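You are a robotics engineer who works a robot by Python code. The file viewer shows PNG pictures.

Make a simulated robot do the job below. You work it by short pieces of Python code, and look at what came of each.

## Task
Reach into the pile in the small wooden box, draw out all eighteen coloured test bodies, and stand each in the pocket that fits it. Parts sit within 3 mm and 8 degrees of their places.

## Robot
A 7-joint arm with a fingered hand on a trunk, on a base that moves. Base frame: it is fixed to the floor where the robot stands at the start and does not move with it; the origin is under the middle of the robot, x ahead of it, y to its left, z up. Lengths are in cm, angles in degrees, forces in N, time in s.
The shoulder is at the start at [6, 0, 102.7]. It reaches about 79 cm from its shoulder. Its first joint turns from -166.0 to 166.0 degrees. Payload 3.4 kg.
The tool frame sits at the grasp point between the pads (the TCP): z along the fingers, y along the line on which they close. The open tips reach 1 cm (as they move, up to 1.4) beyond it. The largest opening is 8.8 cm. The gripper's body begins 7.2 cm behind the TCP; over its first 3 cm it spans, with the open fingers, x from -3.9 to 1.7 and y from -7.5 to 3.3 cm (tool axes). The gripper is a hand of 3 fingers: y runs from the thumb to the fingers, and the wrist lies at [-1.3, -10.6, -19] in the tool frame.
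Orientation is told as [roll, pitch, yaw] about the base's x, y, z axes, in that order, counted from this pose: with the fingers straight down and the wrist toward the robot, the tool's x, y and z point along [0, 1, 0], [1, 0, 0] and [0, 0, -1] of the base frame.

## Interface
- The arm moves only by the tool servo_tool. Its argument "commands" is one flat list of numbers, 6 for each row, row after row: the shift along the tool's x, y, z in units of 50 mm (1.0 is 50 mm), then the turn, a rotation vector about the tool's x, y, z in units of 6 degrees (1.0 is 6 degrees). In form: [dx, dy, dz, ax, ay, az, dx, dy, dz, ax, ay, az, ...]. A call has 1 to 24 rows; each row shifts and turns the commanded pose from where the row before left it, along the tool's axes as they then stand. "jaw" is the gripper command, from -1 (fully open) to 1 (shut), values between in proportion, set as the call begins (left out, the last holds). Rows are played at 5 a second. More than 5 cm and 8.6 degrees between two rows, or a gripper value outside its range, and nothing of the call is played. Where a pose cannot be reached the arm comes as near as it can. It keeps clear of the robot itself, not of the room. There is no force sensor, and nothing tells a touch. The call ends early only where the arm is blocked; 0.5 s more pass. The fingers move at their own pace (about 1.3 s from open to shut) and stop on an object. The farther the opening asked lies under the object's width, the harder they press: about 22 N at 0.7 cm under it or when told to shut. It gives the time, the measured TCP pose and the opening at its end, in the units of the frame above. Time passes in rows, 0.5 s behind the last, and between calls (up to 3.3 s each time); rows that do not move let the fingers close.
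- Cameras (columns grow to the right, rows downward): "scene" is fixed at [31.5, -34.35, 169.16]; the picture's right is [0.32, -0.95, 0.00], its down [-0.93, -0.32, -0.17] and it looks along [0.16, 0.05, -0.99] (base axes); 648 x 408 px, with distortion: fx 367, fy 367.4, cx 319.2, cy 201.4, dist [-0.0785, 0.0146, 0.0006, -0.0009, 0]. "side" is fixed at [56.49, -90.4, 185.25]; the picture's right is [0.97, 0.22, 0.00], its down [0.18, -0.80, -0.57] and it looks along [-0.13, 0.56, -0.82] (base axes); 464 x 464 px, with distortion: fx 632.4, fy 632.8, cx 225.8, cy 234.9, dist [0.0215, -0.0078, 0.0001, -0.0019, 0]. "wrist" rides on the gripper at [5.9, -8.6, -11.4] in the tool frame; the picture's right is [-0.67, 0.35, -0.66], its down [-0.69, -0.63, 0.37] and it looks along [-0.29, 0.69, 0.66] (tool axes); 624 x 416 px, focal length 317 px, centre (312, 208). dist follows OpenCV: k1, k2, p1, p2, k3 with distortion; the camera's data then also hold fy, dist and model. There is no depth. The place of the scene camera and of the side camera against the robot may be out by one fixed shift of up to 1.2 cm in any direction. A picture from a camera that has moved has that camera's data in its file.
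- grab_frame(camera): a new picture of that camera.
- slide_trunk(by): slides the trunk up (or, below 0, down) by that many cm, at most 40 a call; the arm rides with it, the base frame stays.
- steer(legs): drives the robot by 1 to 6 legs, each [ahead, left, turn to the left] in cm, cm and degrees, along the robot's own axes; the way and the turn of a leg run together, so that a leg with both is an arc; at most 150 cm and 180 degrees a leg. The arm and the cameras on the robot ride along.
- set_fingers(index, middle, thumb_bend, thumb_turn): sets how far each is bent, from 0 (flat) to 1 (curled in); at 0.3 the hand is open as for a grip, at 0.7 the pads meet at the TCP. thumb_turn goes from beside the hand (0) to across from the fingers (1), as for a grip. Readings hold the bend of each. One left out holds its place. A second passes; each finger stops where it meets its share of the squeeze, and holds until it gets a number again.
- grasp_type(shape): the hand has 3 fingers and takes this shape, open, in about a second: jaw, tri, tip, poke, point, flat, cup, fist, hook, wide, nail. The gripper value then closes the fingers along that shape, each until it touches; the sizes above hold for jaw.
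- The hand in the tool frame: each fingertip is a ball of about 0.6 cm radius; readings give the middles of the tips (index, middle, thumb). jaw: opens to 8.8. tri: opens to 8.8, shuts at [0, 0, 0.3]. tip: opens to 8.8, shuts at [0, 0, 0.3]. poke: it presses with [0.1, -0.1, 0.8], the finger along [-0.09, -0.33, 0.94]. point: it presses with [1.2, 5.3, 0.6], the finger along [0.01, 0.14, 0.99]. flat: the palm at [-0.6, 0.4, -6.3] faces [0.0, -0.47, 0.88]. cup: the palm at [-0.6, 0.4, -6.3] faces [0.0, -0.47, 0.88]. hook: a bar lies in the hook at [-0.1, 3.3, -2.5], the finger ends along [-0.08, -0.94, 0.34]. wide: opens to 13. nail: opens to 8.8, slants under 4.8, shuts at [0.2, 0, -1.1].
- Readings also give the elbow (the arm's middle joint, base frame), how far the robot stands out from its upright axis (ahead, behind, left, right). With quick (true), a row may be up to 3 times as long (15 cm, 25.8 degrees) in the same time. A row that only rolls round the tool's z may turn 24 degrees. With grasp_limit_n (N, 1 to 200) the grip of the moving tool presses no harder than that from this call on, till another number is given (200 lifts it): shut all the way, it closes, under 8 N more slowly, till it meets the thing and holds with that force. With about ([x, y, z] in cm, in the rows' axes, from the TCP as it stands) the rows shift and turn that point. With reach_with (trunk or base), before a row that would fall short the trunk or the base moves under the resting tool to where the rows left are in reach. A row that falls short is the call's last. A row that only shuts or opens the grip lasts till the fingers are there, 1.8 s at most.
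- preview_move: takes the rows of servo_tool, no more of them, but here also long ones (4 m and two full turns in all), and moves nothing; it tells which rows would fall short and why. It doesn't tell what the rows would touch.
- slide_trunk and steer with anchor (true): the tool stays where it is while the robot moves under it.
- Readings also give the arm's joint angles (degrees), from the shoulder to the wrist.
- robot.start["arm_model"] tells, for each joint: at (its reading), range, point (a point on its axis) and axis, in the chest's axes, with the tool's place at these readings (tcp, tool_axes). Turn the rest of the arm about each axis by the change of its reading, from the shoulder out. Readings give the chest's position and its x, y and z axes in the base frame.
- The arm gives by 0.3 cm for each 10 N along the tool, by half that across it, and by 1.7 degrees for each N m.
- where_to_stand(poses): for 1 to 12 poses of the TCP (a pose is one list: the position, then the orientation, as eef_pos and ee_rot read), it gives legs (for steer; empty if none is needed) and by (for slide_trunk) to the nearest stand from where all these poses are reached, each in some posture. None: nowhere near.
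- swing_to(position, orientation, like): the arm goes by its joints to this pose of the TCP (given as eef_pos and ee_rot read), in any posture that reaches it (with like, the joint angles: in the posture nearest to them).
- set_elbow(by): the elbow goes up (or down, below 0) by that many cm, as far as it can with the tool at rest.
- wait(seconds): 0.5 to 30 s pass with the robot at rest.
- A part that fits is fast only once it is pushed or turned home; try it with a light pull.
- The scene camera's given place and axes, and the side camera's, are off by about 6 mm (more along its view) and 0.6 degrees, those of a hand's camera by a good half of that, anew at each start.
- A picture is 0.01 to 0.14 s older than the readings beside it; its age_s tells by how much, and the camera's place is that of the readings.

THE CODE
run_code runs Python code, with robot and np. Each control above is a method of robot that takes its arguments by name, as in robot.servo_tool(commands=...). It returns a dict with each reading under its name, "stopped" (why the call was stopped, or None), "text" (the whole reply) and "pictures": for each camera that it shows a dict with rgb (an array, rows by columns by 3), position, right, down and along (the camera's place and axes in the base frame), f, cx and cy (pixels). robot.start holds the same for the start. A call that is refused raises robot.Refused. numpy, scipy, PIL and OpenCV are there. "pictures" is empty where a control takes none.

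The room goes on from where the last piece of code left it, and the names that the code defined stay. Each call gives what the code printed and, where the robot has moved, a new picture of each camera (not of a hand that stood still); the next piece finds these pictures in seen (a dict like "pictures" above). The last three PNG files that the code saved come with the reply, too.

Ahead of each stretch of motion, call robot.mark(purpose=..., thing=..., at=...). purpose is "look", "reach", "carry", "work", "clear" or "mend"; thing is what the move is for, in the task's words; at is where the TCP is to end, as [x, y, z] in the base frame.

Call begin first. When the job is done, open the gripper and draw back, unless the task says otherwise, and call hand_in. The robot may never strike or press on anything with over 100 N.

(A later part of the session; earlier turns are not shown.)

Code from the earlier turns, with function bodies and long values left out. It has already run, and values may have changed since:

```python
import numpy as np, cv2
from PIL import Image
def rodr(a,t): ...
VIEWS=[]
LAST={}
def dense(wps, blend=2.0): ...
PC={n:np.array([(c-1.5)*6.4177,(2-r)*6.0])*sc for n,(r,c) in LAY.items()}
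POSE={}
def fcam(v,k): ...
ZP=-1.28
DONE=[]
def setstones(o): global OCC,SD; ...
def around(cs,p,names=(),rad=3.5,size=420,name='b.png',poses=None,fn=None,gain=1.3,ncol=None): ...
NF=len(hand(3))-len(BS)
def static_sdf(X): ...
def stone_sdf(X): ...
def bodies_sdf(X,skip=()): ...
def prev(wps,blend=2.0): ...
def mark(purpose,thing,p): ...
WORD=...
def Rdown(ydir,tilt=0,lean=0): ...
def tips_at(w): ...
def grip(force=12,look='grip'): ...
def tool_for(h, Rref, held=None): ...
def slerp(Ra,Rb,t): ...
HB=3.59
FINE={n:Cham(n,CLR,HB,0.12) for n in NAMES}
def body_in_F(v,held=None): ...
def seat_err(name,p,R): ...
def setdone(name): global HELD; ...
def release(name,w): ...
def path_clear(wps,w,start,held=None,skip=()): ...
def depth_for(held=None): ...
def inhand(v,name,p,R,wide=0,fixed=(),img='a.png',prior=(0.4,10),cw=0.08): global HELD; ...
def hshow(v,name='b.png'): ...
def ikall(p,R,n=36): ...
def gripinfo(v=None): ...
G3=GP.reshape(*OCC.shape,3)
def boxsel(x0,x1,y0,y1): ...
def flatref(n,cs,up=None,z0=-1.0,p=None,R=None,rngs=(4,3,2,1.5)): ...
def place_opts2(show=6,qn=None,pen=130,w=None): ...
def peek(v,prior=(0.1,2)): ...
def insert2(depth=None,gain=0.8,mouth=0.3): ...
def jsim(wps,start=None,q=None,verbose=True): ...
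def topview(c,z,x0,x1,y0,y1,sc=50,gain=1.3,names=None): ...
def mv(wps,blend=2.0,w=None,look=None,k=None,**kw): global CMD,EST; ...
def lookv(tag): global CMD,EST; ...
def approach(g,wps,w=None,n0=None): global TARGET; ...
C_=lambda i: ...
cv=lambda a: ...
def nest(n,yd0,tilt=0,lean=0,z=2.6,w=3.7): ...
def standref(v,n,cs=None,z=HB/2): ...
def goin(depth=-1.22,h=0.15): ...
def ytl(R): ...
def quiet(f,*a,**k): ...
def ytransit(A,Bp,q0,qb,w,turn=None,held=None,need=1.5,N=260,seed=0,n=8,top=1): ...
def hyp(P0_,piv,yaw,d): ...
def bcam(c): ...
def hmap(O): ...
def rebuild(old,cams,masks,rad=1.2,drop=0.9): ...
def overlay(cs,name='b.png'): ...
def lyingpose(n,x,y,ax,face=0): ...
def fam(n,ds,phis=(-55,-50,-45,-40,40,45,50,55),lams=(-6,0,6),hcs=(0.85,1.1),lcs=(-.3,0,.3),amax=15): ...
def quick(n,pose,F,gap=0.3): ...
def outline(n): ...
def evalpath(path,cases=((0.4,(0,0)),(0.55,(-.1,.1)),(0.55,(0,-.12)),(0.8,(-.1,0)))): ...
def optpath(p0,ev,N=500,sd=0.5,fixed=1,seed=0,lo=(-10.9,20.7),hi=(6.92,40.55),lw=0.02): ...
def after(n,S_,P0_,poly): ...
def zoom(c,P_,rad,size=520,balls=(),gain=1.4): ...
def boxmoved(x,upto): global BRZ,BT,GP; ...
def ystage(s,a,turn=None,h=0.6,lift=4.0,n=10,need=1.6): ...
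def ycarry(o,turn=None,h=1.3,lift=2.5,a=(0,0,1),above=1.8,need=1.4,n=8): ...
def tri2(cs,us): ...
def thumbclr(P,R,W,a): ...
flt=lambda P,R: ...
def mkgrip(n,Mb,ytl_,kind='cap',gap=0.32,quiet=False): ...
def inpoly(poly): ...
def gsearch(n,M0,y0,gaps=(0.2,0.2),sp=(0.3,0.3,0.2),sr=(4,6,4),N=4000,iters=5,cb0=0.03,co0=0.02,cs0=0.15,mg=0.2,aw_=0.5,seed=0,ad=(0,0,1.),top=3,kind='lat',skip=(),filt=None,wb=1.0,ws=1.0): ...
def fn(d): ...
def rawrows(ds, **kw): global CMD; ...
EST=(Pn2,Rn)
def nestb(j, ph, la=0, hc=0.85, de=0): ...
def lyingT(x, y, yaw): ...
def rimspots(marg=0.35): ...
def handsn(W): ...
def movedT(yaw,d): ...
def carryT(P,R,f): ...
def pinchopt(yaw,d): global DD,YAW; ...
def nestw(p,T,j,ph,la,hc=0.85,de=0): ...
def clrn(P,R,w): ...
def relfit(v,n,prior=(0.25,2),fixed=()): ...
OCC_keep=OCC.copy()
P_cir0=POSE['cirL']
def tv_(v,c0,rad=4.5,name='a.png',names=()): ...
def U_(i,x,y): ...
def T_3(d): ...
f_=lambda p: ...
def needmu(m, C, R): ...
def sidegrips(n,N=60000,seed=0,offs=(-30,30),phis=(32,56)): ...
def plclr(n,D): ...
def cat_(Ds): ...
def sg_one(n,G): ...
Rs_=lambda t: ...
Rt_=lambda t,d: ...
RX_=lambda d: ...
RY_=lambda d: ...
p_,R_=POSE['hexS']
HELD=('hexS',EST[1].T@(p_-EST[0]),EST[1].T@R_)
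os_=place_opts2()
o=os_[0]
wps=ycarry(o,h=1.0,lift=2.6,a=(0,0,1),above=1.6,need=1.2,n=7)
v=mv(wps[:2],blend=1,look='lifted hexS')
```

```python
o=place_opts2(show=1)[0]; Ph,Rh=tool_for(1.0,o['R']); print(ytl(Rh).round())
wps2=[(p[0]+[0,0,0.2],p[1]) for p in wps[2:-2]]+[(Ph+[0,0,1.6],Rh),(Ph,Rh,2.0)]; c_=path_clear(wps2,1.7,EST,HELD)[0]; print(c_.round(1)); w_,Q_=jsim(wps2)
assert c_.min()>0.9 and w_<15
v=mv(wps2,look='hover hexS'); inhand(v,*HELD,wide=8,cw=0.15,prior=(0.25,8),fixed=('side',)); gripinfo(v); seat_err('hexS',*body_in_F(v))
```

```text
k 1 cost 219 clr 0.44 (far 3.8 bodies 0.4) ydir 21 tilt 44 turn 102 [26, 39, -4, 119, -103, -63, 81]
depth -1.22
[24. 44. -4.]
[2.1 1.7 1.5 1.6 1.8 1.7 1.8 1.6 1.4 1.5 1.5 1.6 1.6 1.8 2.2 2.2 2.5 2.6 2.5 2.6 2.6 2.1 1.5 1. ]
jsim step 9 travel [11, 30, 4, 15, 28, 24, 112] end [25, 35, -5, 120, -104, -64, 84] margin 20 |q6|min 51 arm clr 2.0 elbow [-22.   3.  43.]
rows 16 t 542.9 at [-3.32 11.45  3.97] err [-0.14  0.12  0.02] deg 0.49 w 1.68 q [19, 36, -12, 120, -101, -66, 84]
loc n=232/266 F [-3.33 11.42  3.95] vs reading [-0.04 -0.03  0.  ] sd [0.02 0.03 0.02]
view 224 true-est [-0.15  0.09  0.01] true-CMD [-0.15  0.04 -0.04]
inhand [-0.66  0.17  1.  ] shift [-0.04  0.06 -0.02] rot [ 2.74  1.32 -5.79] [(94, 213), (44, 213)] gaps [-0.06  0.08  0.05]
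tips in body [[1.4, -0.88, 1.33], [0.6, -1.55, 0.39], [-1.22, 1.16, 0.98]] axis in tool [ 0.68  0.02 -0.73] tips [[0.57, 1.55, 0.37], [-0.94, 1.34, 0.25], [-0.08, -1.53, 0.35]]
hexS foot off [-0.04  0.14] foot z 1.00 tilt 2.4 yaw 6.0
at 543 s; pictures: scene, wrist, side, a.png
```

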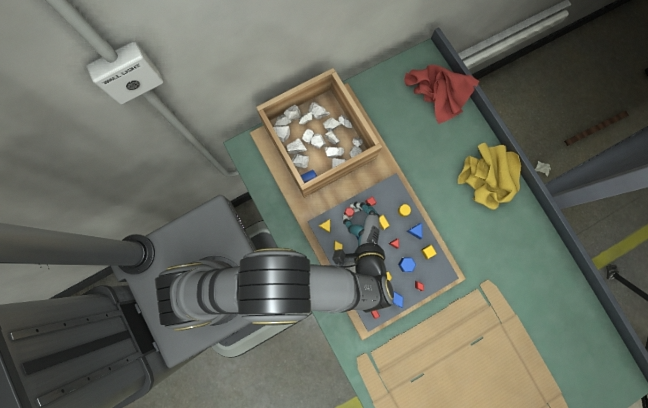

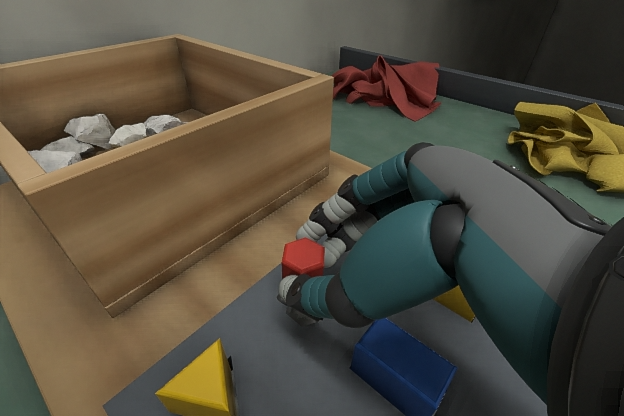

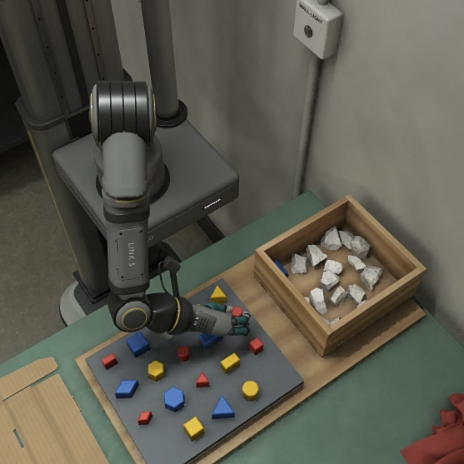

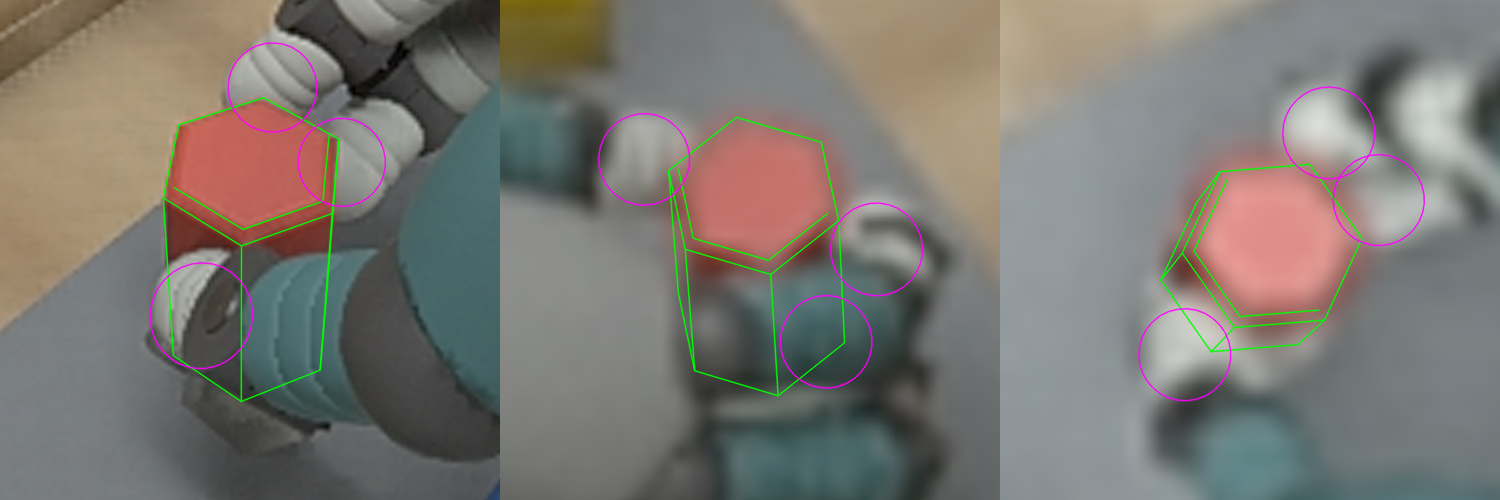

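```python
inhand(v,*HELD,wide=0,cw=0.2,prior=(0.25,8),fixed=('side','scene'),img=None); seat_err('hexS',*body_in_F(v))
others=['hexS']; P2_,R2_=tool_for(depth_for(),EST[1]); print(ytl(R2_).round(),clrn(P2_,R2_,1.7),clrn(P2_,R2_,2.9))
v=insert2()
```

```text
inhand [-0.66  0.18  1.01] shift [-0.01  0.01  0.01] rot [-0.1  -0.1   0.11] [(94, 213), (45, 213), (24, 213)] gaps [-0.07  0.07  0.06]
hexS foot off [-0.03  0.14] foot z 0.99 tilt 2.3 yaw 5.8
[16. 43. -1.] near 0.40@1 far 3.80@68 bodies 0.89@12 near 0.41@1 far 3.80@68 bodies 0.72@12
corr [ 0.07 -0.03 -0.67] 6.3 deg
rows 2 t 544.5 at [-3.14 11.54  3.18] err [ 0.12  0.15 -0.1 ] deg 0.44 w 1.64 q [18, 33, -12, 124, -96, -61, 83]
loc n=212/237 F [-3.14 11.36  3.22] vs reading [-0.   -0.09 -0.01] sd [0.03 0.03 0.02]
view 225 true-est [ 0.12 -0.03 -0.07] true-CMD [ 0.    0.01 -0.1 ]
peek shift [-0.07 -0.05 -0.01] rot [ 0.38 -1.04 -0.94] [(88, 213)] median px 0.47
hexS foot off [ 0.11 -0.05] foot z 0.23 tilt 0.5 yaw 0.1
{'static': '0.40@19/20 s1', 'bodies': '0.90@19/20 s12', 'stones': '11.45@19/20 s0', 'held': [0.1, -0.4, -0.8, -1.2]}
rows 4 t 545.7 at [-3.03 11.64  1.91] err [0.23 0.25 0.15] deg 0.36 w 1.64 q [19, 36, -11, 124, -95, -61, 80]
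loc n=178/223 F [-3.08 11.66  1.85] vs reading [-0.03  0.07 -0.06] sd [0.03 0.03 0.02]
view 226 true-est [-0.04  0.02 -0.06] true-CMD [0.18 0.28 0.01]
peek shift [-0.11 -0.01  0.02] rot [ 0.8  -2.75 -1.44] [(91, 213)] median px 0.44
hexS foot off [0.19 0.27] foot z -1.13 tilt 0.2 yaw 0.1
at 546 s; pictures: scene, wrist, side, b.png
```

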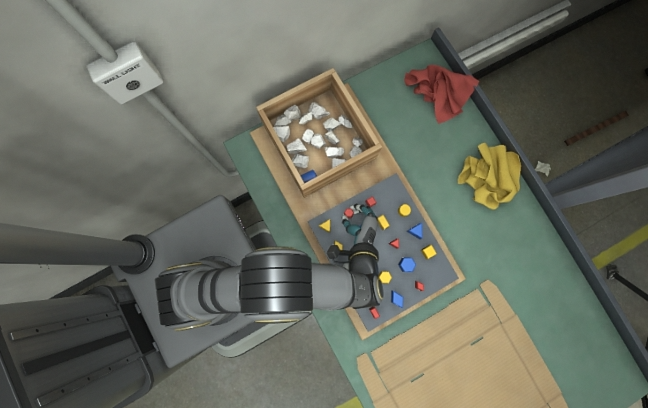

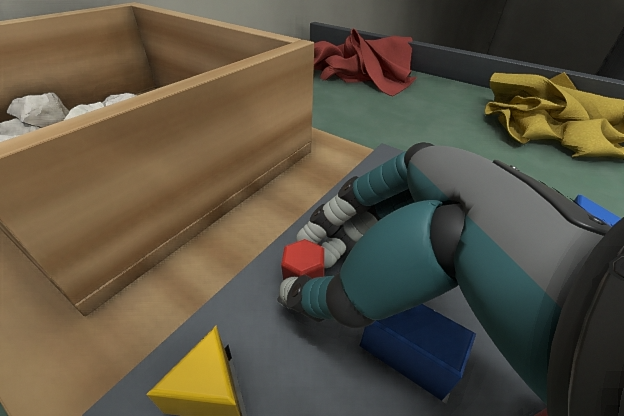

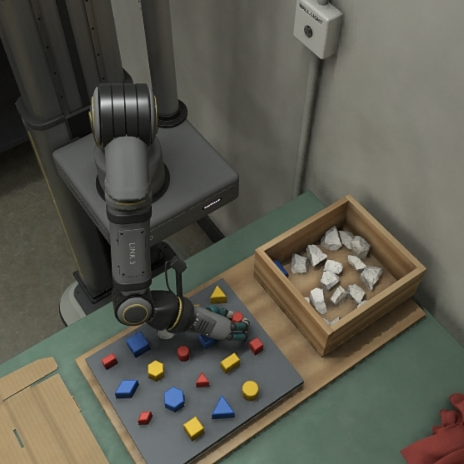

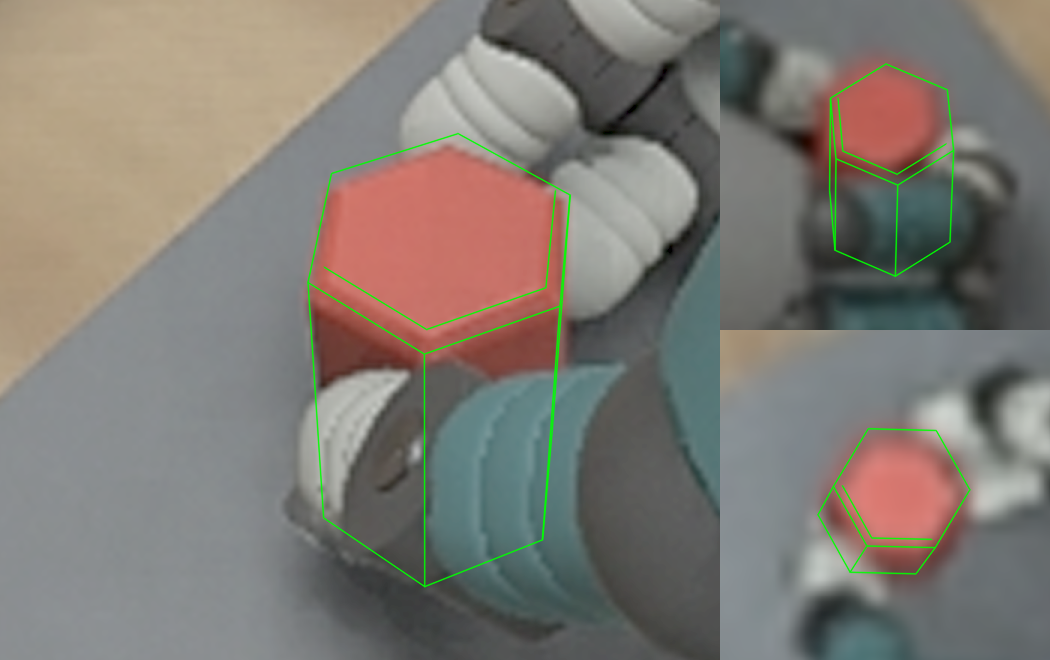

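```python
r=rawrows([[-0.12,-0.2,-0.08]]); v=lookv('in hexS'); peek(v); seat_err('hexS',*body_in_F(v)); hshow(v)
ims=[topview(bcam(c),0.5,-12.5,0.5,19.5,32.5,50,g_) for c,g_ in ((fcam(v,'scene'),0.95),(fcam(v,'side'),1.1))]
Image.fromarray(np.hstack(ims)).save('a.png')
```

```text
t 546.4 None [-3.24 11.45  1.78] [[0.37, 1.47, 0.42], [-0.94, 1.34, 0.25], [-0.08, -1.53, 0.35]]
loc n=193/223 F [-3.18 11.49  1.69] vs reading [ 0.09  0.04 -0.11] sd [0.03 0.04 0.02]
view 227 true-est [-0.1  -0.18 -0.16] true-CMD [ 0.2   0.3  -0.08]
peek shift [-0.07 -0.04 -0.  ] rot [ 0.1  -0.75 -1.39] [(89, 213)] median px 0.55
hexS foot off [0.09 0.1 ] foot z -1.30 tilt 0.2 yaw 0.1
at 546 s; pictures: scene, wrist, side, b.png, a.png
```

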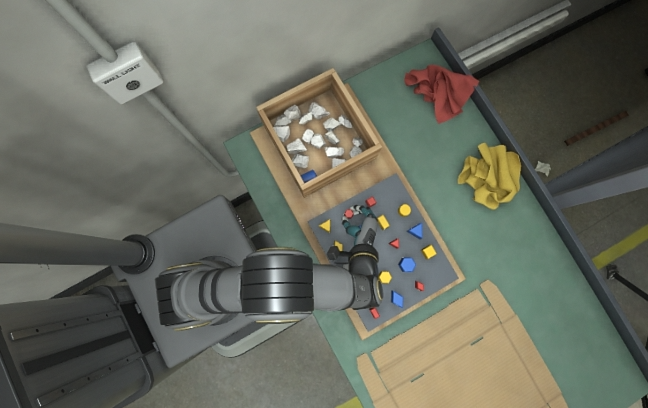

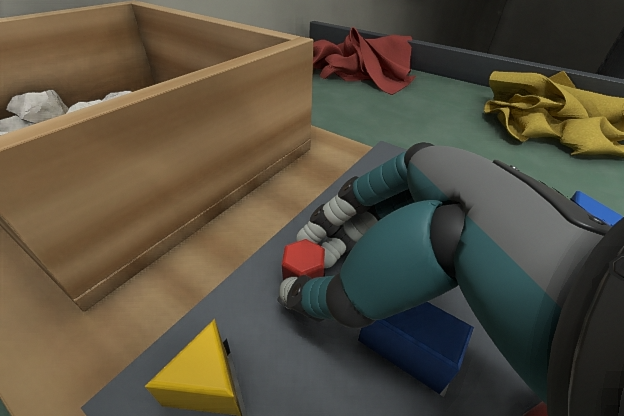

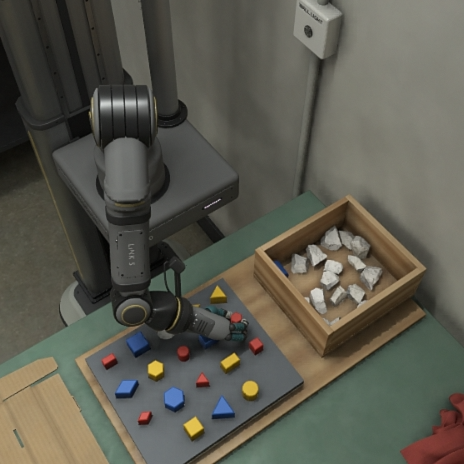

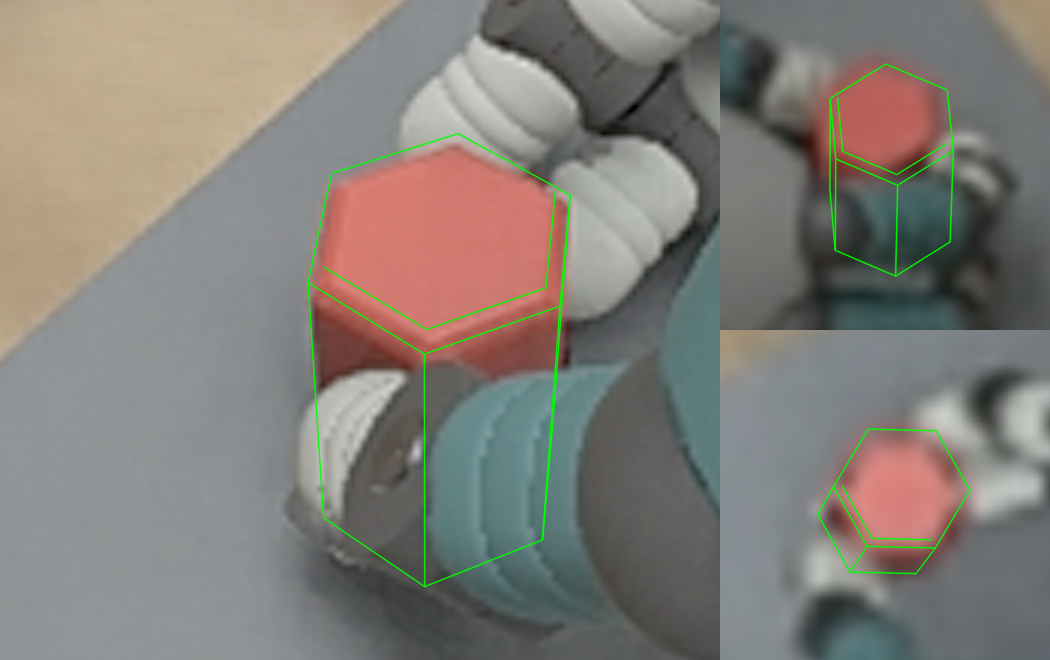

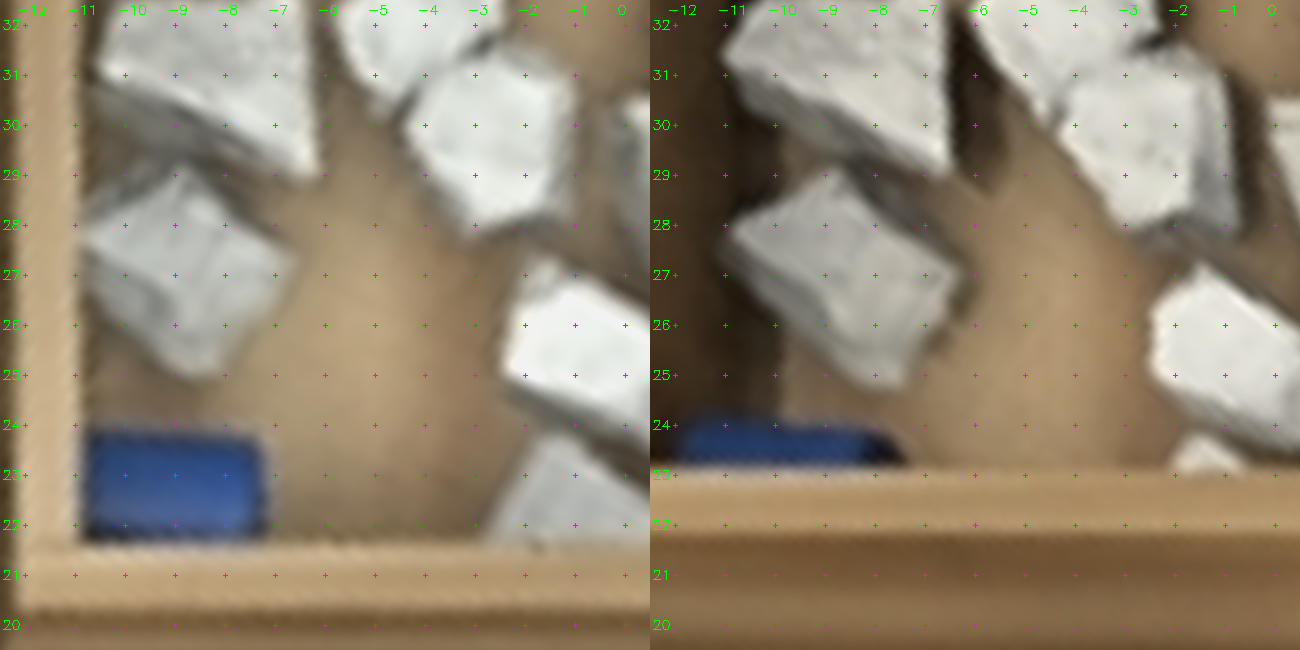

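```python
setdone('hexS'); print(DONE,len(DONE))
POSE['cirL']=hyp(P_cir0,(-9.4,21.85),0,(0.15,0.2)); flatref('cirL',[fcam(v,'scene'),fcam(v,'side'),fcam(VIEWS[224],'scene')],rngs=(4,3,2,1.5)); print(tobox(POSE['cirL'][0]))
around([fcam(v,'scene'),fcam(v,'side'),C_(214)],POSE['cirL'][0]+[0,1,0],['cirL'],4,520,'a.png',gain=1.3)
rows_=[np.hstack([topview(bcam(c),z,-11.5,-5.5,24,30,62,g_) for c,g_ in ((C_(207),1.3),(C_(211),1.3),(fcam(v,'scene'),0.9),(fcam(v,'side'),1.2))]) for z in (-0.4,0.3)]
Image.fromarray(np.vstack(rows_)).save('b.png')
```

```text
['sqM', 'hexM', 'sqL', 'rhS', 'cirM', 'recL', 'recM', 'cirS', 'hexL', 'triL', 'triM', 'recS', 'rhM', 'sqS', 'rhL', 'triS', 'hexS'] 17
cirL [-7.22 24.14  0.73] moved [ 0.01 -0.04 -0.01] axis [ 1.   -0.06  0.  ] [(44, 126), (31, 126), (44, 126)]
[-9.21 22.    0.73]
at 546 s; pictures: a.png, b.png
```

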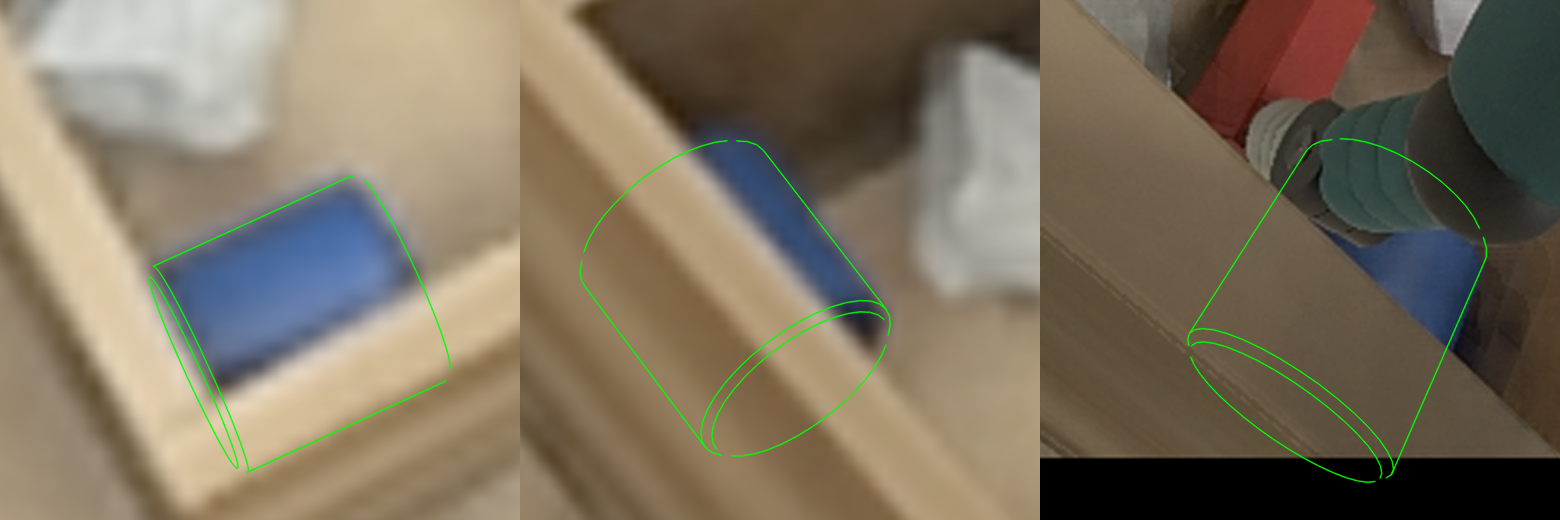

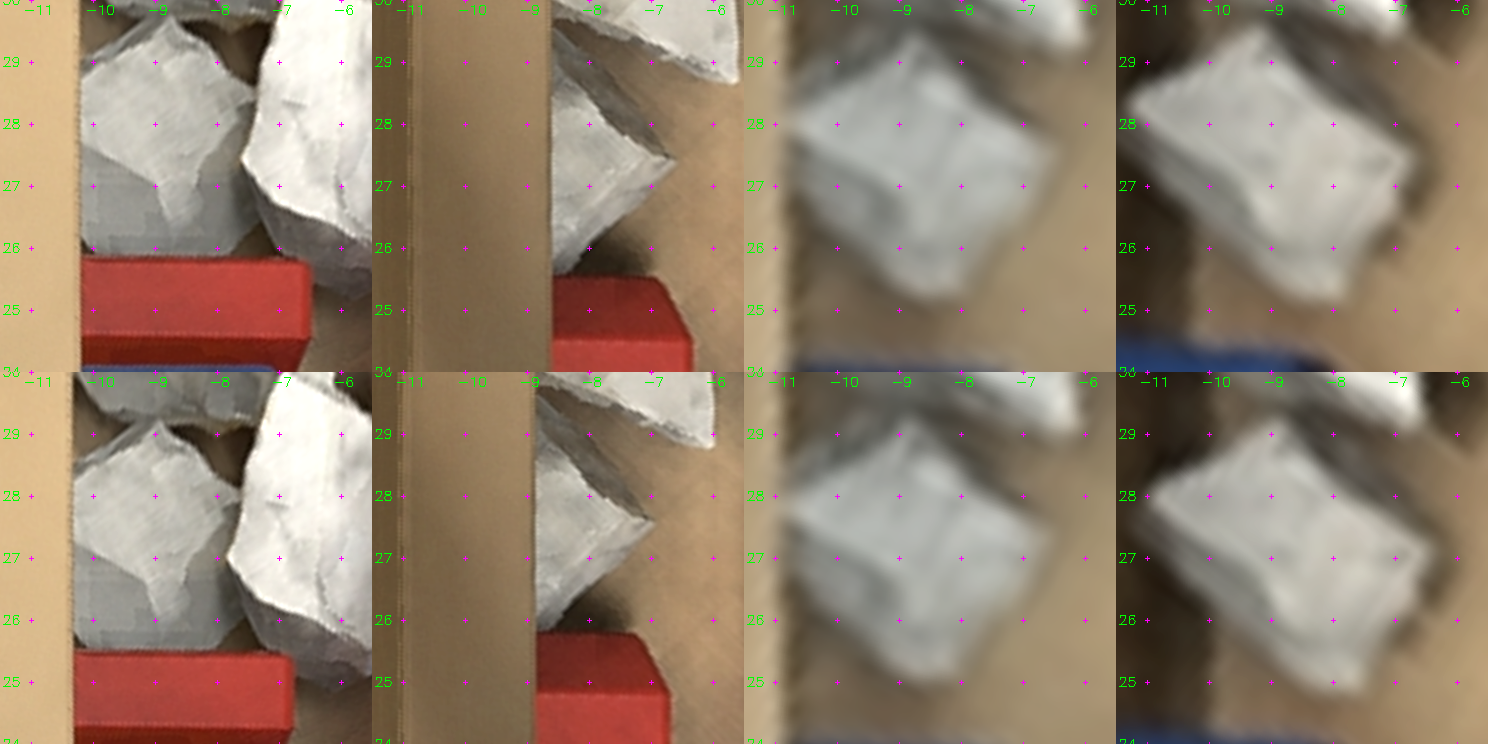

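```python
P_cir1=POSE['cirL']; print(tobox(P_cir1[0]))
X3=G3[...,0]; Y3=G3[...,1]; Z3=G3[...,2]
G3poly=[(-11.2,27.9),(-9,29.3),(-6.7,27.4),(-8.3,25.15),(-9.0,25.25),(-10.7,26.9)]
top3=np.minimum(np.minimum(0.4,-0.8+1.1*(Y3-25.2)),0.35-0.3*np.clip(X3+8.7,0,9))
Apoly=[(-3.1,27.7),(-4.5,29.9),(-3.9,31),(-2.4,31.6),(-0.8,30.9),(-0.7,28.1)]; S1poly2=[(-2.9,21.6),(-1.4,23.9),(1.5,22.5),(2,20.8),(-2,20.3)]
O_=OCC_keep&~boxsel(-11.6,-2.55,20,29.0)&~(boxsel(-4,2.2,20,24.3)&(Y3<24.3-0.45*(X3+2.5)))
O_=O_|(inpoly(G3poly)&(Z3<top3))|(inpoly(Apoly)&(Z3<1.2))|(inpoly(S1poly2)&(Z3<0.45))|(boxsel(0.3,5,35,39.5)&(Z3<2.0))|(inpoly([(-6.3,28.8),(-6.3,29.5),(-8,29.5)])&(Z3<1.1))
setstones(O_)
for yy,yaw in ((24.25,3),(24.6,3),(24.4,10)):
    POSE['cirL']=hyp(P_cir1,tobox(P_cir1[0])[:2],yaw,(0,yy-22.0)); c0_=tobox(POSE['cirL'][0])
    for t_ in (30,35,40):
        print(yy,yaw,t_,end=' ')
        try: gs_=gsearchn('cirL',c0_+[0.8,0,0.35],[90+yaw-3,t_,2],sr=(3,0.01,4),top=1,N=2500,iters=4,ad=(0.2,0.1,1),gaps=(0.25,0.25))
        except Exception as e: print(e)
POSE['cirL']=P_cir1
```

```text
[-9.21 22.    0.73]
24.25 3 30 s-24.2 ytl [98. 30.  0.] w3.28 ang [22.  9. 16.] 26 clr [0.15 7.62 0.03 0.21] tips [[-8.82, 26.64, 1.5], [-7.61, 26.88, 0.81], [-7.73, 21.75, 1.3]] [0, 49, 10, 90, 32, 73, -96]
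24.25 3 35 s-28.4 ytl [97. 35.  2.] w3.21 ang [26. 10. 19.] 30 clr [0.19 7.62 0.02 0.19] tips [[-8.74, 26.62, 1.6], [-7.6, 26.85, 0.81], [-7.62, 21.81, 1.5]] [-2, 52, 9, 84, 30, 78, -91]
24.25 3 40 s-36.9 ytl [98. 40.  7.] w3.02 ang [34. 18. 25.] 38 clr [0.15 7.62 0.02 0.14] tips [[-8.64, 26.59, 1.71], [-7.58, 26.81, 0.81], [-7.29, 22.03, 1.87]] [-14, 56, -5, 76, 36, 88, -91]
24.6 3 30 s-22.7 ytl [94. 30.  1.] w3.27 ang [20.  6. 14.] 25 clr [0.16 7.62 0.02 0.22] tips [[-8.79, 27.03, 1.46], [-7.56, 27.2, 0.77], [-7.99, 22.11, 1.3]] [0, 47, 10, 92, 33, 70, -95]
24.6 3 35 s-27.3 ytl [95. 35.  3.] w3.22 ang [24. 12. 17.] 29 clr [0.16 7.62 0.01 0.19] tips [[-8.69, 27.01, 1.55], [-7.53, 27.19, 0.76], [-7.77, 22.15, 1.47]] [-2, 51, 9, 86, 31, 76, -90]
24.6 3 40 s-36.7 ytl [96. 40.  8.] w3.04 ang [34. 19. 23.] 38 clr [0.17 7.62 0.03 0.15] tips [[-8.61, 26.96, 1.71], [-7.53, 27.15, 0.81], [-7.38, 22.35, 1.88]] [-14, 56, -5, 77, 37, 87, -90]
24.4 10 30 s-20.7 ytl [104.  30.  -3.] w3.30 ang [18.  5. 12.] 22 clr [0.15 7.62 0.01 0.2 ] tips [[-9.1, 26.83, 1.53], [-7.92, 27.19, 0.85], [-7.69, 22.03, 1.04]] [-1, 51, 10, 87, 32, 76, -100]
24.4 10 35 s-28.2 ytl [101.  35.   2.] w3.19 ang [25. 12. 18.] 29 clr [0.16 7.62 0.01 0.2 ] tips [[-8.96, 26.85, 1.62], [-7.84, 27.16, 0.83], [-7.55, 22.14, 1.46]] [-4, 53, 8, 82, 30, 80, -93]
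24.4 10 40 s-35.9 ytl [108.  40.   3.] w3.04 ang [33. 18. 26.] 38 clr [0.17 7.62 0.04 0.12] tips [[-8.92, 26.74, 1.82], [-7.9, 27.15, 0.93], [-6.99, 22.37, 1.69]] [-8, 60, 6, 71, 27, 90, -91]
at 546 s; pictures: none, as the robot has not moved
```

```python
others=['cirL']
for ph in (-45,-50,-55,-60,45,50,55,60):
    D_=sg_one('cirL',[0,1,ph,0,0.85,0.0]); row=[]
    for yd in range(-180,180,15):
        Sy=rodr([0,0,1],np.radians(yd)); P_=Sy@D_['P'][0]+np.r_[PC['cirL'],ZP+HB/2]; R_=Sy@D_['R'][0]; Hs=handsn(D_['w']+0.8)[0]; X=P_+Hs[:,:3]@R_.T
        st=static_sdf(X)-Hs[:,3]; bd=bodies_sdf(X[None],others)[0]-Hs[:,3]; c=min(st[3:NF].min(),st[NF+3:].min()-0.5,bd[:NF+3].min(),bd[NF+3:].min()-0.4)
        if c>0.1:
            qs_,cq_=ikall(P_,R_,48)
            if len(qs_): j=cq_.argmin(); row.append('%d:%.1f(%d;%d,%d,%d)'%(yd,c,cq_[j],*qs_[j][4:]))
    print(ph,' '.join(row))
```

```text
-45 -180:0.8(2;8,96,131) -165:0.7(2;0,99,124) -75:0.2(0;-45,75,93) -60:0.1(0;-55,67,94) -45:0.2(0;-67,60,96) -15:0.5(119;-103,53,108) 90:0.2(10;72,61,138) 105:0.4(3;54,64,143) 120:0.3(1;46,73,142) 135:0.3(1;34,79,142) 150:0.6(2;24,86,141) 165:0.8(2;16,92,137)
-50 -180:0.7(6;9,100,128) -165:0.4(40;1,103,121) -75:0.2(0;-45,79,90) -15:0.5(94;-100,58,106) 90:0.2(22;71,58,132) 105:0.2(1;57,66,136) 135:0.1(0;36,81,137) 150:0.4(2;26,88,136) 165:0.7(3;22,96,129)
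-55 -180:0.6(41;10,103,125) -15:0.5(68;-98,63,104) 105:0.1(0;60,70,128) 150:0.1(2;27,90,132) 165:0.4(4;23,99,125)
-60 -180:0.2(89;6,106,126) -15:0.3(39;-96,67,102) 165:0.2(11;19,100,126)
45 -180:0.9(0;-30,81,-140) -165:0.9(1;-39,73,-141) -150:0.9(0;-50,66,-139) -135:0.6(0;-65,60,-135) -120:0.3(104;-84,57,-129) -15:0.9(4;89,58,-105) 0:0.9(1;70,58,-98) 15:0.4(1;60,67,-96) 60:0.4(2;34,89,-98) 75:0.4(9;27,94,-102) 150:0.7(2;-15,94,-131) 165:0.9(0;-22,88,-136)
50 -180:0.8(0;-31,83,-135) -165:0.6(1;-41,75,-135) -150:0.2(0;-53,68,-133) -135:0.4(1;-68,63,-127) -15:0.8(4;83,56,-103) 0:0.8(1;68,62,-96) 15:0.5(1;58,71,-93) 60:0.2(10;34,93,-94) 75:0.4(17;26,99,-99) 150:0.3(7;-16,97,-127) 165:0.8(0;-23,90,-132)
55 -180:0.4(1;-33,85,-131) -15:0.5(3;81,60,-100) 0:0.6(1;67,66,-93) 15:0.5(0;58,75,-90) 75:0.2(34;15,100,-87) 165:0.6(4;-25,93,-129)
60
at 546 s; pictures: none, as the robot has not moved
```

```python
for xx,yy,yaw in ((-5.6,24.4,3),(-5.2,25.2,3),(-5.2,25.2,15),(-5.0,26.0,3),(-5.0,26.0,15),(-5.0,25.6,28)):
    POSE['cirL']=hyp(P_cir1,tobox(P_cir1[0])[:2],yaw,(xx+9.21,yy-22.0)); c0_=tobox(POSE['cirL'][0]); V_=FINE['cirL'].V@POSE['cirL'][1].T+POSE['cirL'][0]; V_=np.vstack([V_,POSE['cirL'][0]+(V_-POSE['cirL'][0])-np.outer((V_-POSE['cirL'][0])@POSE['cirL'][1][:,2],POSE['cirL'][1][:,2])]); print('body clr %.2f'%stone_sdf(V_).min())
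    for t_ in (40,46):
        print(xx,yy,yaw,t_,end=' ')
        try: gs_=gsearchn('cirL',c0_+[0.8*np.cos(np.radians(yaw)),0.8*np.sin(np.radians(yaw)),0.0],[90+yaw-3,t_,8],sr=(3,0.01,4),top=1,N=2500,iters=4,ad=(0.2,0.1,1),gaps=(0.25,0.25),cs0=0.25)
        except Exception as e: print(e)
POSE['cirL']=P_cir1
```

```text
body clr 0.28
-5.6 24.4 3 40 s-26.0 ytl [96. 40. 13.] w3.40 ang [23. 15. 18.] 26 clr [0.27 7.62 0.02 0.14] tips [[-7.15, 26.85, 1.02], [-6.08, 27.04, 0.11], [-5.56, 22.01, 1.59]] [-9, 60, 5, 69, 25, 88, -82]
-5.6 24.4 3 46 s-56.2 ytl [95. 46. 17.] w3.15 ang [37. 19. 29.] 41 clr [0.04 7.62 0.02 0.2 ] tips [[-7.15, 26.82, 1.49], [-6.19, 26.99, 0.47], [-5.39, 22.31, 2.14]] [-12, 66, 3, 58, 24, 97, -78]
body clr 0.23
-5.2 25.2 3 40 s-25.8 ytl [98. 40.  9.] w3.33 ang [21. 14. 19.] 29 clr [0.37 7.62 0.02 0.15] tips [[-7.01, 27.63, 1.28], [-5.95, 27.85, 0.38], [-5.5, 22.82, 1.59]] [-9, 61, 5, 68, 27, 88, -84]
-5.2 25.2 3 46 s-73.3 ytl [97. 46. 12.] w3.18 ang [30. 16. 26.] 36 clr [-0.21  7.62 -0.03  0.2 ] tips [[-7.1, 27.59, 1.55], [-6.13, 27.79, 0.54], [-5.5, 22.96, 1.9]] [-11, 66, 4, 59, 27, 96, -79]
body clr 0.22
-5.2 25.2 15 40 s-17.2 ytl [105.  40.   6.] w3.35 ang [15. 11.  8.] 18 clr [0.27 7.62 0.04 0.2 ] tips [[-7.15, 27.33, 1.06], [-6.12, 27.68, 0.16], [-5.22, 22.63, 1.14]] [-9, 64, 5, 64, 27, 92, -88]
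-5.2 25.2 15 46 s-70.6 ytl [102.  46.  16.] w3.15 ang [32. 12. 23.] 36 clr [-0.18  7.62 -0.01  0.17] tips [[-7.14, 27.32, 1.42], [-6.2, 27.61, 0.4], [-4.93, 23.01, 1.98]] [-15, 70, 2, 52, 24, 101, -81]
body clr 0.04
-5.0 26.0 3 40 s-38.8 ytl [99. 40. 12.] w3.40 ang [20. 17. 21.] 28 clr [ 0.59  7.62 -0.24  0.12] tips [[-6.87, 28.4, 1.14], [-5.82, 28.66, 0.24], [-5.07, 23.64, 1.64]] [-12, 63, 4, 64, 26, 90, -83]
-5.0 26.0 3 46 s-87.5 ytl [88. 46. 15.] w3.01 ang [35. 12. 26.] 39 clr [-0.07  7.62 -0.43  0.18] tips [[-6.4, 28.47, 1.58], [-5.42, 28.52, 0.56], [-5.35, 23.87, 2.09]] [-10, 65, 4, 61, 29, 93, -74]
body clr -0.02
-5.0 26.0 15 40 s-27.3 ytl [103.  40.   3.] w3.23 ang [23.  4. 15.] 27 clr [ 0.28  7.62 -0.01  0.19] tips [[-6.7, 28.17, 1.5], [-5.66, 28.5, 0.6], [-5.05, 23.49, 1.42]] [-9, 64, 5, 64, 29, 91, -87]
-5.0 26.0 15 46 s-80.1 ytl [107.  46.  17.] w3.22 ang [33. 18. 27.] 38 clr [-0.15  7.62 -0.23  0.17] tips [[-7.19, 28.02, 1.41], [-6.28, 28.39, 0.39], [-4.52, 23.9, 2.04]] [-10, 74, 20, 46, 6, 104, -75]
body clr 0.23
-5.0 25.6 28 40 s-22.7 ytl [110.  40.   7.] w3.28 ang [20.  3. 11.] 24 clr [0.26 7.62 0.02 0.21] tips [[-6.88, 27.54, 1.25], [-5.89, 28.0, 0.35], [-4.44, 23.17, 1.44]] [-13, 67, 3, 57, 25, 97, -90]
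-5.0 25.6 28 46 s-64.0 ytl [123.  46.  23.] w3.33 ang [40. 25. 33.] 43 clr [ 0.14  7.62 -0.24  0.13] tips [[-6.62, 27.49, 1.28], [-5.85, 28.08, 0.25], [-2.66, 24.52, 2.31]] None
at 546 s; pictures: none, as the robot has not moved
```

```python
Wc=5.3; Rc=Rdown(90,8,2); TH=lambda b:frombox(b)-Rc@tips_at(Wc)[2]; others=['cirL']
for b in ((-9.05,21.15,2.8),(-9.05,23.7,3.13),(-9.05,21.05,1.32)):
    P_=TH(b); Hs=handsn(np.array([Wc]))[0]; X=P_+Hs[:,:3]@Rc.T; print(clrn(P_,Rc,Wc),'closed',clrn(P_,Rc,3.3),'stones %.2f'%(stone_sdf(X[:NF+3])-Hs[:NF+3,3]).min(),tobox(P_+tips_at(Wc)@Rc.T).round(2).tolist())
q_=np.array(LAST['joint angles']); B_=(TH((-8.9,21.9,4.9)),Rc); qs_,cq_=ikall(*B_,72); k_=qs_[:,5]<0; qb_=qs_[k_][cq_[k_].argmin()]; print(qb_.round())
a_=-EST[1][:,2]*0.3+np.array([0,0,0.7]); a_/=np.linalg.norm(a_); A_=(EST[0]+a_*3.0,EST[1])
others=['hexS']; print([clrn(EST[0]+a_*t,EST[1],2.9)[-16:] for t in (0,1,2,3)]); others=[]; print([clrn(EST[0]+a_*t,EST[1],2.9)[-16:] for t in (0,1,2,3)])
mid=ytransit(A_,B_,q_,qb_,Wc,need=1.4,n=8,N=400)
wpsL=[(A_[0],A_[1],2.5)]+mid[:-1]+[(B_[0],B_[1],2.5)]; print(path_clear(wpsL,Wc,EST,None)[0].round(1)); jsim(wpsL); print([(tobox(p[0]).round(1).tolist(),ytl(p[1]).round().astype(int).tolist()) for p in wpsL])
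```

```text
near 0.35@30 far 2.43@29 bodies 3.80@71 closed near 0.44@21 far 2.43@29 bodies 3.80@71 stones 0.89 [[-9.54, 27.59, 2.59], [-8.14, 27.7, 2.4], [-9.05, 21.15, 2.8]]
near 1.35@3 far 2.63@29 bodies 3.80@71 closed near 1.34@3 far 2.63@29 bodies 3.80@71 stones 0.52 [[-9.54, 30.14, 2.92], [-8.14, 30.25, 2.73], [-9.05, 23.7, 3.13]]
near 0.25@30 far 1.82@29 bodies 3.80@71 closed near 0.34@21 far 1.82@29 bodies 3.80@71 stones 0.01 [[-9.54, 27.49, 1.11], [-8.14, 27.6, 0.92], [-9.05, 21.05, 1.32]]
[ -15.   24.   -6.  116. -129.  -53.   67.]
['8 bodies 0.59@12', '8 bodies 1.18@13', '8 bodies 1.84@14', '8 bodies 2.53@11']
['68 bodies 0.27@0', '68 bodies 0.41@0', '68 bodies 0.77@1', '68 bodies 1.42@1']
ytransit cost 33 [  0.4  -0.4   5.1   9.7   8.    8.9 -22.2   0.1] zmax 12.7 [ -15.   24.   -6.  116. -129.  -53.   67.]
[0.6 1.1 1.9 3.8 3.8 3.2 2.  1.4 1.8 2.2 2.1 2.6 2.8 3.2 3.7 3.8 3.8 3.8 3.8 3.5 3.3 2.7 2.2 1.9 1.5 1.2 1.1]
jsim step 5 travel [34, 15, 20, 27, 37, 21, 23] end [-15, 24, -6, 116, -129, -53, 67] margin 23 |q6|min 53 arm clr 2.0 elbow [-25.  14.  46.]
[([-5.1, 8.7, 4.6], [16, 43, -2]), ([-3.3, 13.1, 7.2], [35, 38, -9]), ([-1.9, 17.5, 9.8], [46, 35, -16]), ([-1.1, 21.3, 11.8], [55, 33, -20]), ([-1.2, 24.0, 12.7], [63, 30, -22]), ([-2.1, 25.6, 12.3], [70, 26, -20]), ([-3.8, 26.1, 10.8], [77, 20, -14]), ([-6.2, 25.8, 8.2], [84, 14, -7]), ([-8.8, 25.2, 5.0], [90, 8, 2])]
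at 546 s; pictures: none, as the robot has not moved
```

```python
pts=[(-5.3,12.5,8.3),(-5.8,17.5,10.8),(-6.6,22.5,11.6),(-7.6,25.7,10.2),(-8.4,25.7,7.3)]; ts=(0.25,0.5,0.72,0.88,1.0)
wpsL=[(A_[0],A_[1],2.5)]+[(frombox(p),slerp(A_[1],Rc,t)) for p,t in zip(pts,ts)]+[(B_[0],B_[1],2.5)]; print(path_clear(wpsL,Wc,EST,None)[0].round(1)); jsim(wpsL); print(len(dense([EST]+wpsL)[0])-1); prev(wpsL)
```

```text
[0.6 1.1 1.9 3.8 3.8 3.7 2.4 1.9 2.5 3.1 2.9 3.1 2.7 2.6 2.8 2.2 1.8 1.7 1.5 1.3 1.1]
jsim step 4 travel [29, 26, 16, 12, 39, 14, 22] end [-8, 24, 2, 116, -132, -51, 69] margin 23 |q6|min 51 arm clr 2.0 elbow [-25.  13.  46.]
14
every row is in reach
at 546 s; pictures: scene, wrist, side
```

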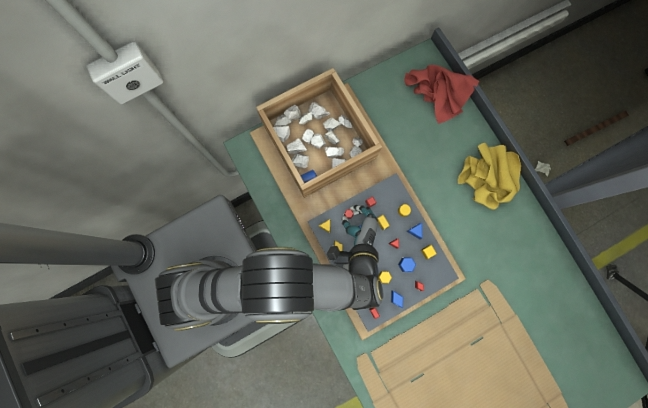

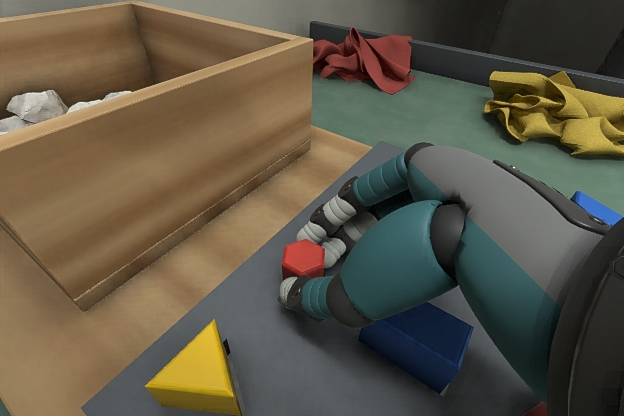

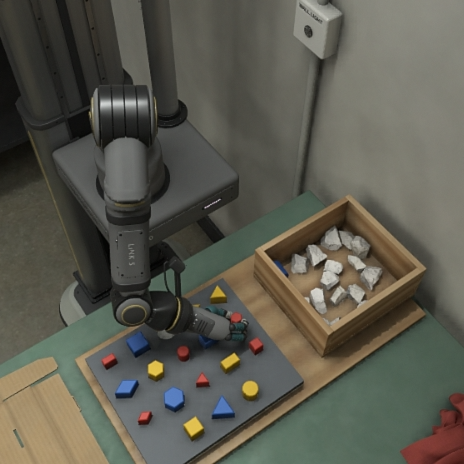

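```python
others=['hexS']; print(clrn(EST[0],EST[1],3.4),clrn(EST[0],EST[1],Wc))
release('hexS',3.2)
v=approach(dict(name='cirL',P=TH((-9.05,21.15,2.8))),wpsL,w=Wc); print(tobox(v['F'][0]+v['tips']@v['F'][1].T).round(2).tolist()); tv_(v,[-9,23,1.5],4.5,names=['cirL'])
```

```text
near 0.35@1 far 3.80@68 bodies 0.54@12 near 0.37@1 far 3.80@68 bodies 0.07@13
open 3.03 547.8
rows 14 t 551.2 at [-6.96 27.29  5.22] err [-0.1  -0.    0.21] deg 0.27 w 5.37 q [-8, 24, 1, 116, -132, -52, 68]
loc n=96/113 F [-7.02 27.18  5.24] vs reading [-0.06 -0.1   0.02] sd [0.01 0.02 0.05]
view 228 true-est [-0.16 -0.11  0.22] true-CMD [-0.08  0.01  0.19]
[[-9.53, 28.19, 4.79], [-8.08, 28.3, 4.73], [-9.08, 21.73, 5.08]]
at 551 s; pictures: scene, wrist, side, a.png
```

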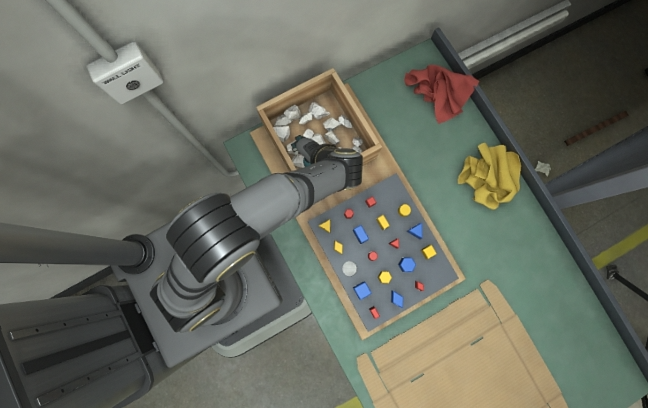

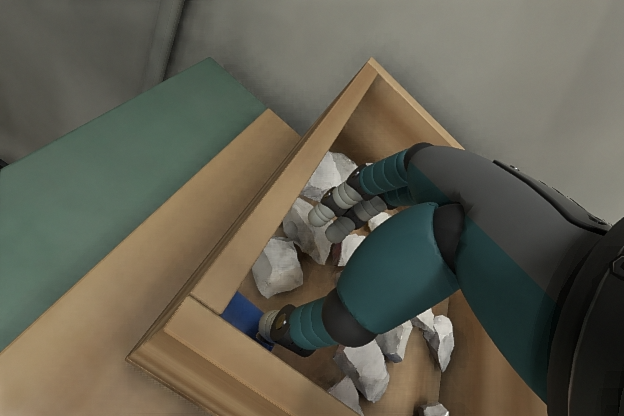

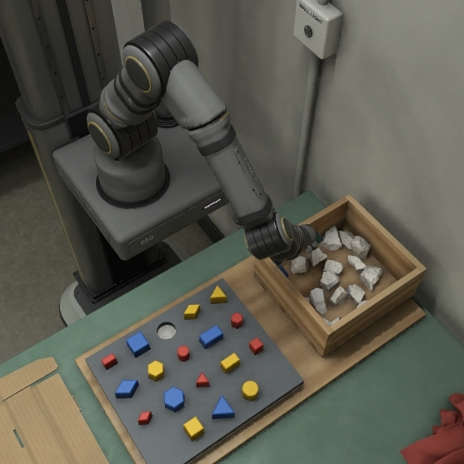

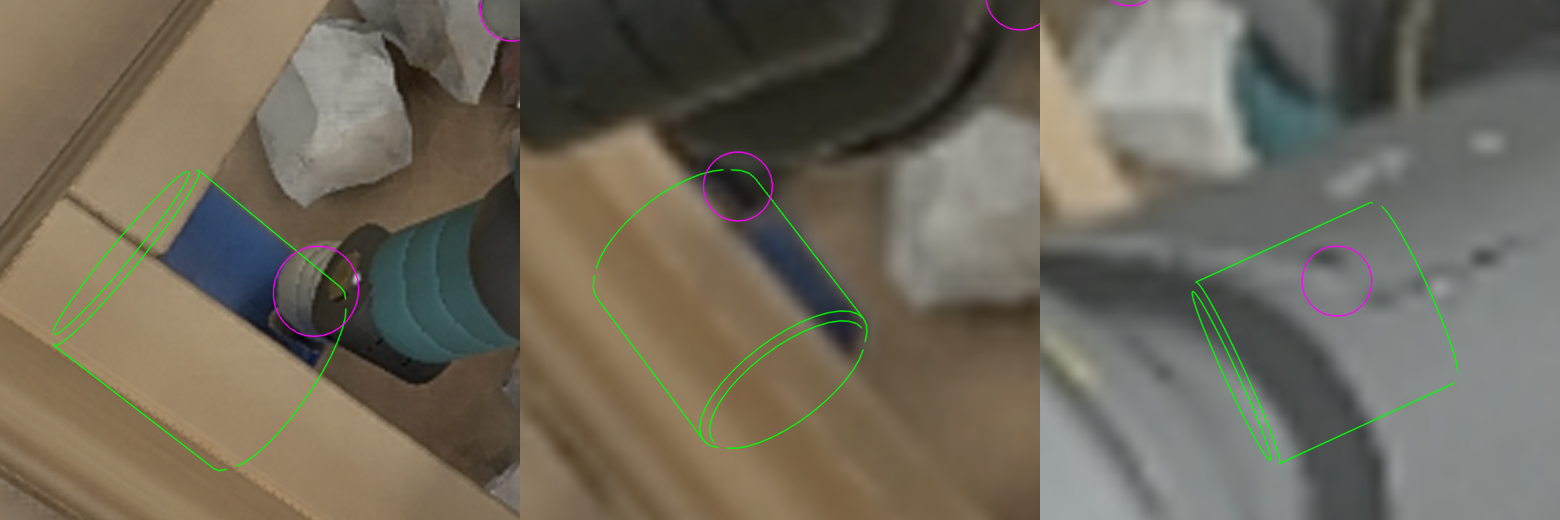

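```python
Pa=TH((-9.05,21.2,2.85)); v=mv([(Pa+[0,0.1,0.7],Rc,1.2),(Pa,Rc,0.4)],blend=0.6,k=0.8,look='at roll cirL'); print(tobox(v['F'][0]+v['tips']@v['F'][1].T).round(2).tolist(),v['tips'].tolist()); tv_(v,[-9,23,1.5],4.5,names=['cirL'])
```

```text
rows 4 t 552.6 at [-7.06 26.71  3.01] err [-0.05  0.12  0.05] deg 0.15 w 5.44 q [-8, 27, 1, 117, -131, -50, 65]
loc n=106/131 F [-7.08 26.67  3.03] vs reading [ 0.06 -0.09 -0.02] sd [0.01 0.03 0.05]
view 229 true-est [-0.07  0.08  0.07] true-CMD [-0.12  0.08  0.2 ]
[[-9.58, 27.68, 2.58], [-8.14, 27.78, 2.52], [-9.07, 21.07, 2.9]] [[0.47, 3.16, 0.41], [-0.97, 3.26, 0.26], [-0.02, -3.46, 0.26]]
at 553 s; pictures: scene, wrist, side, a.png
```

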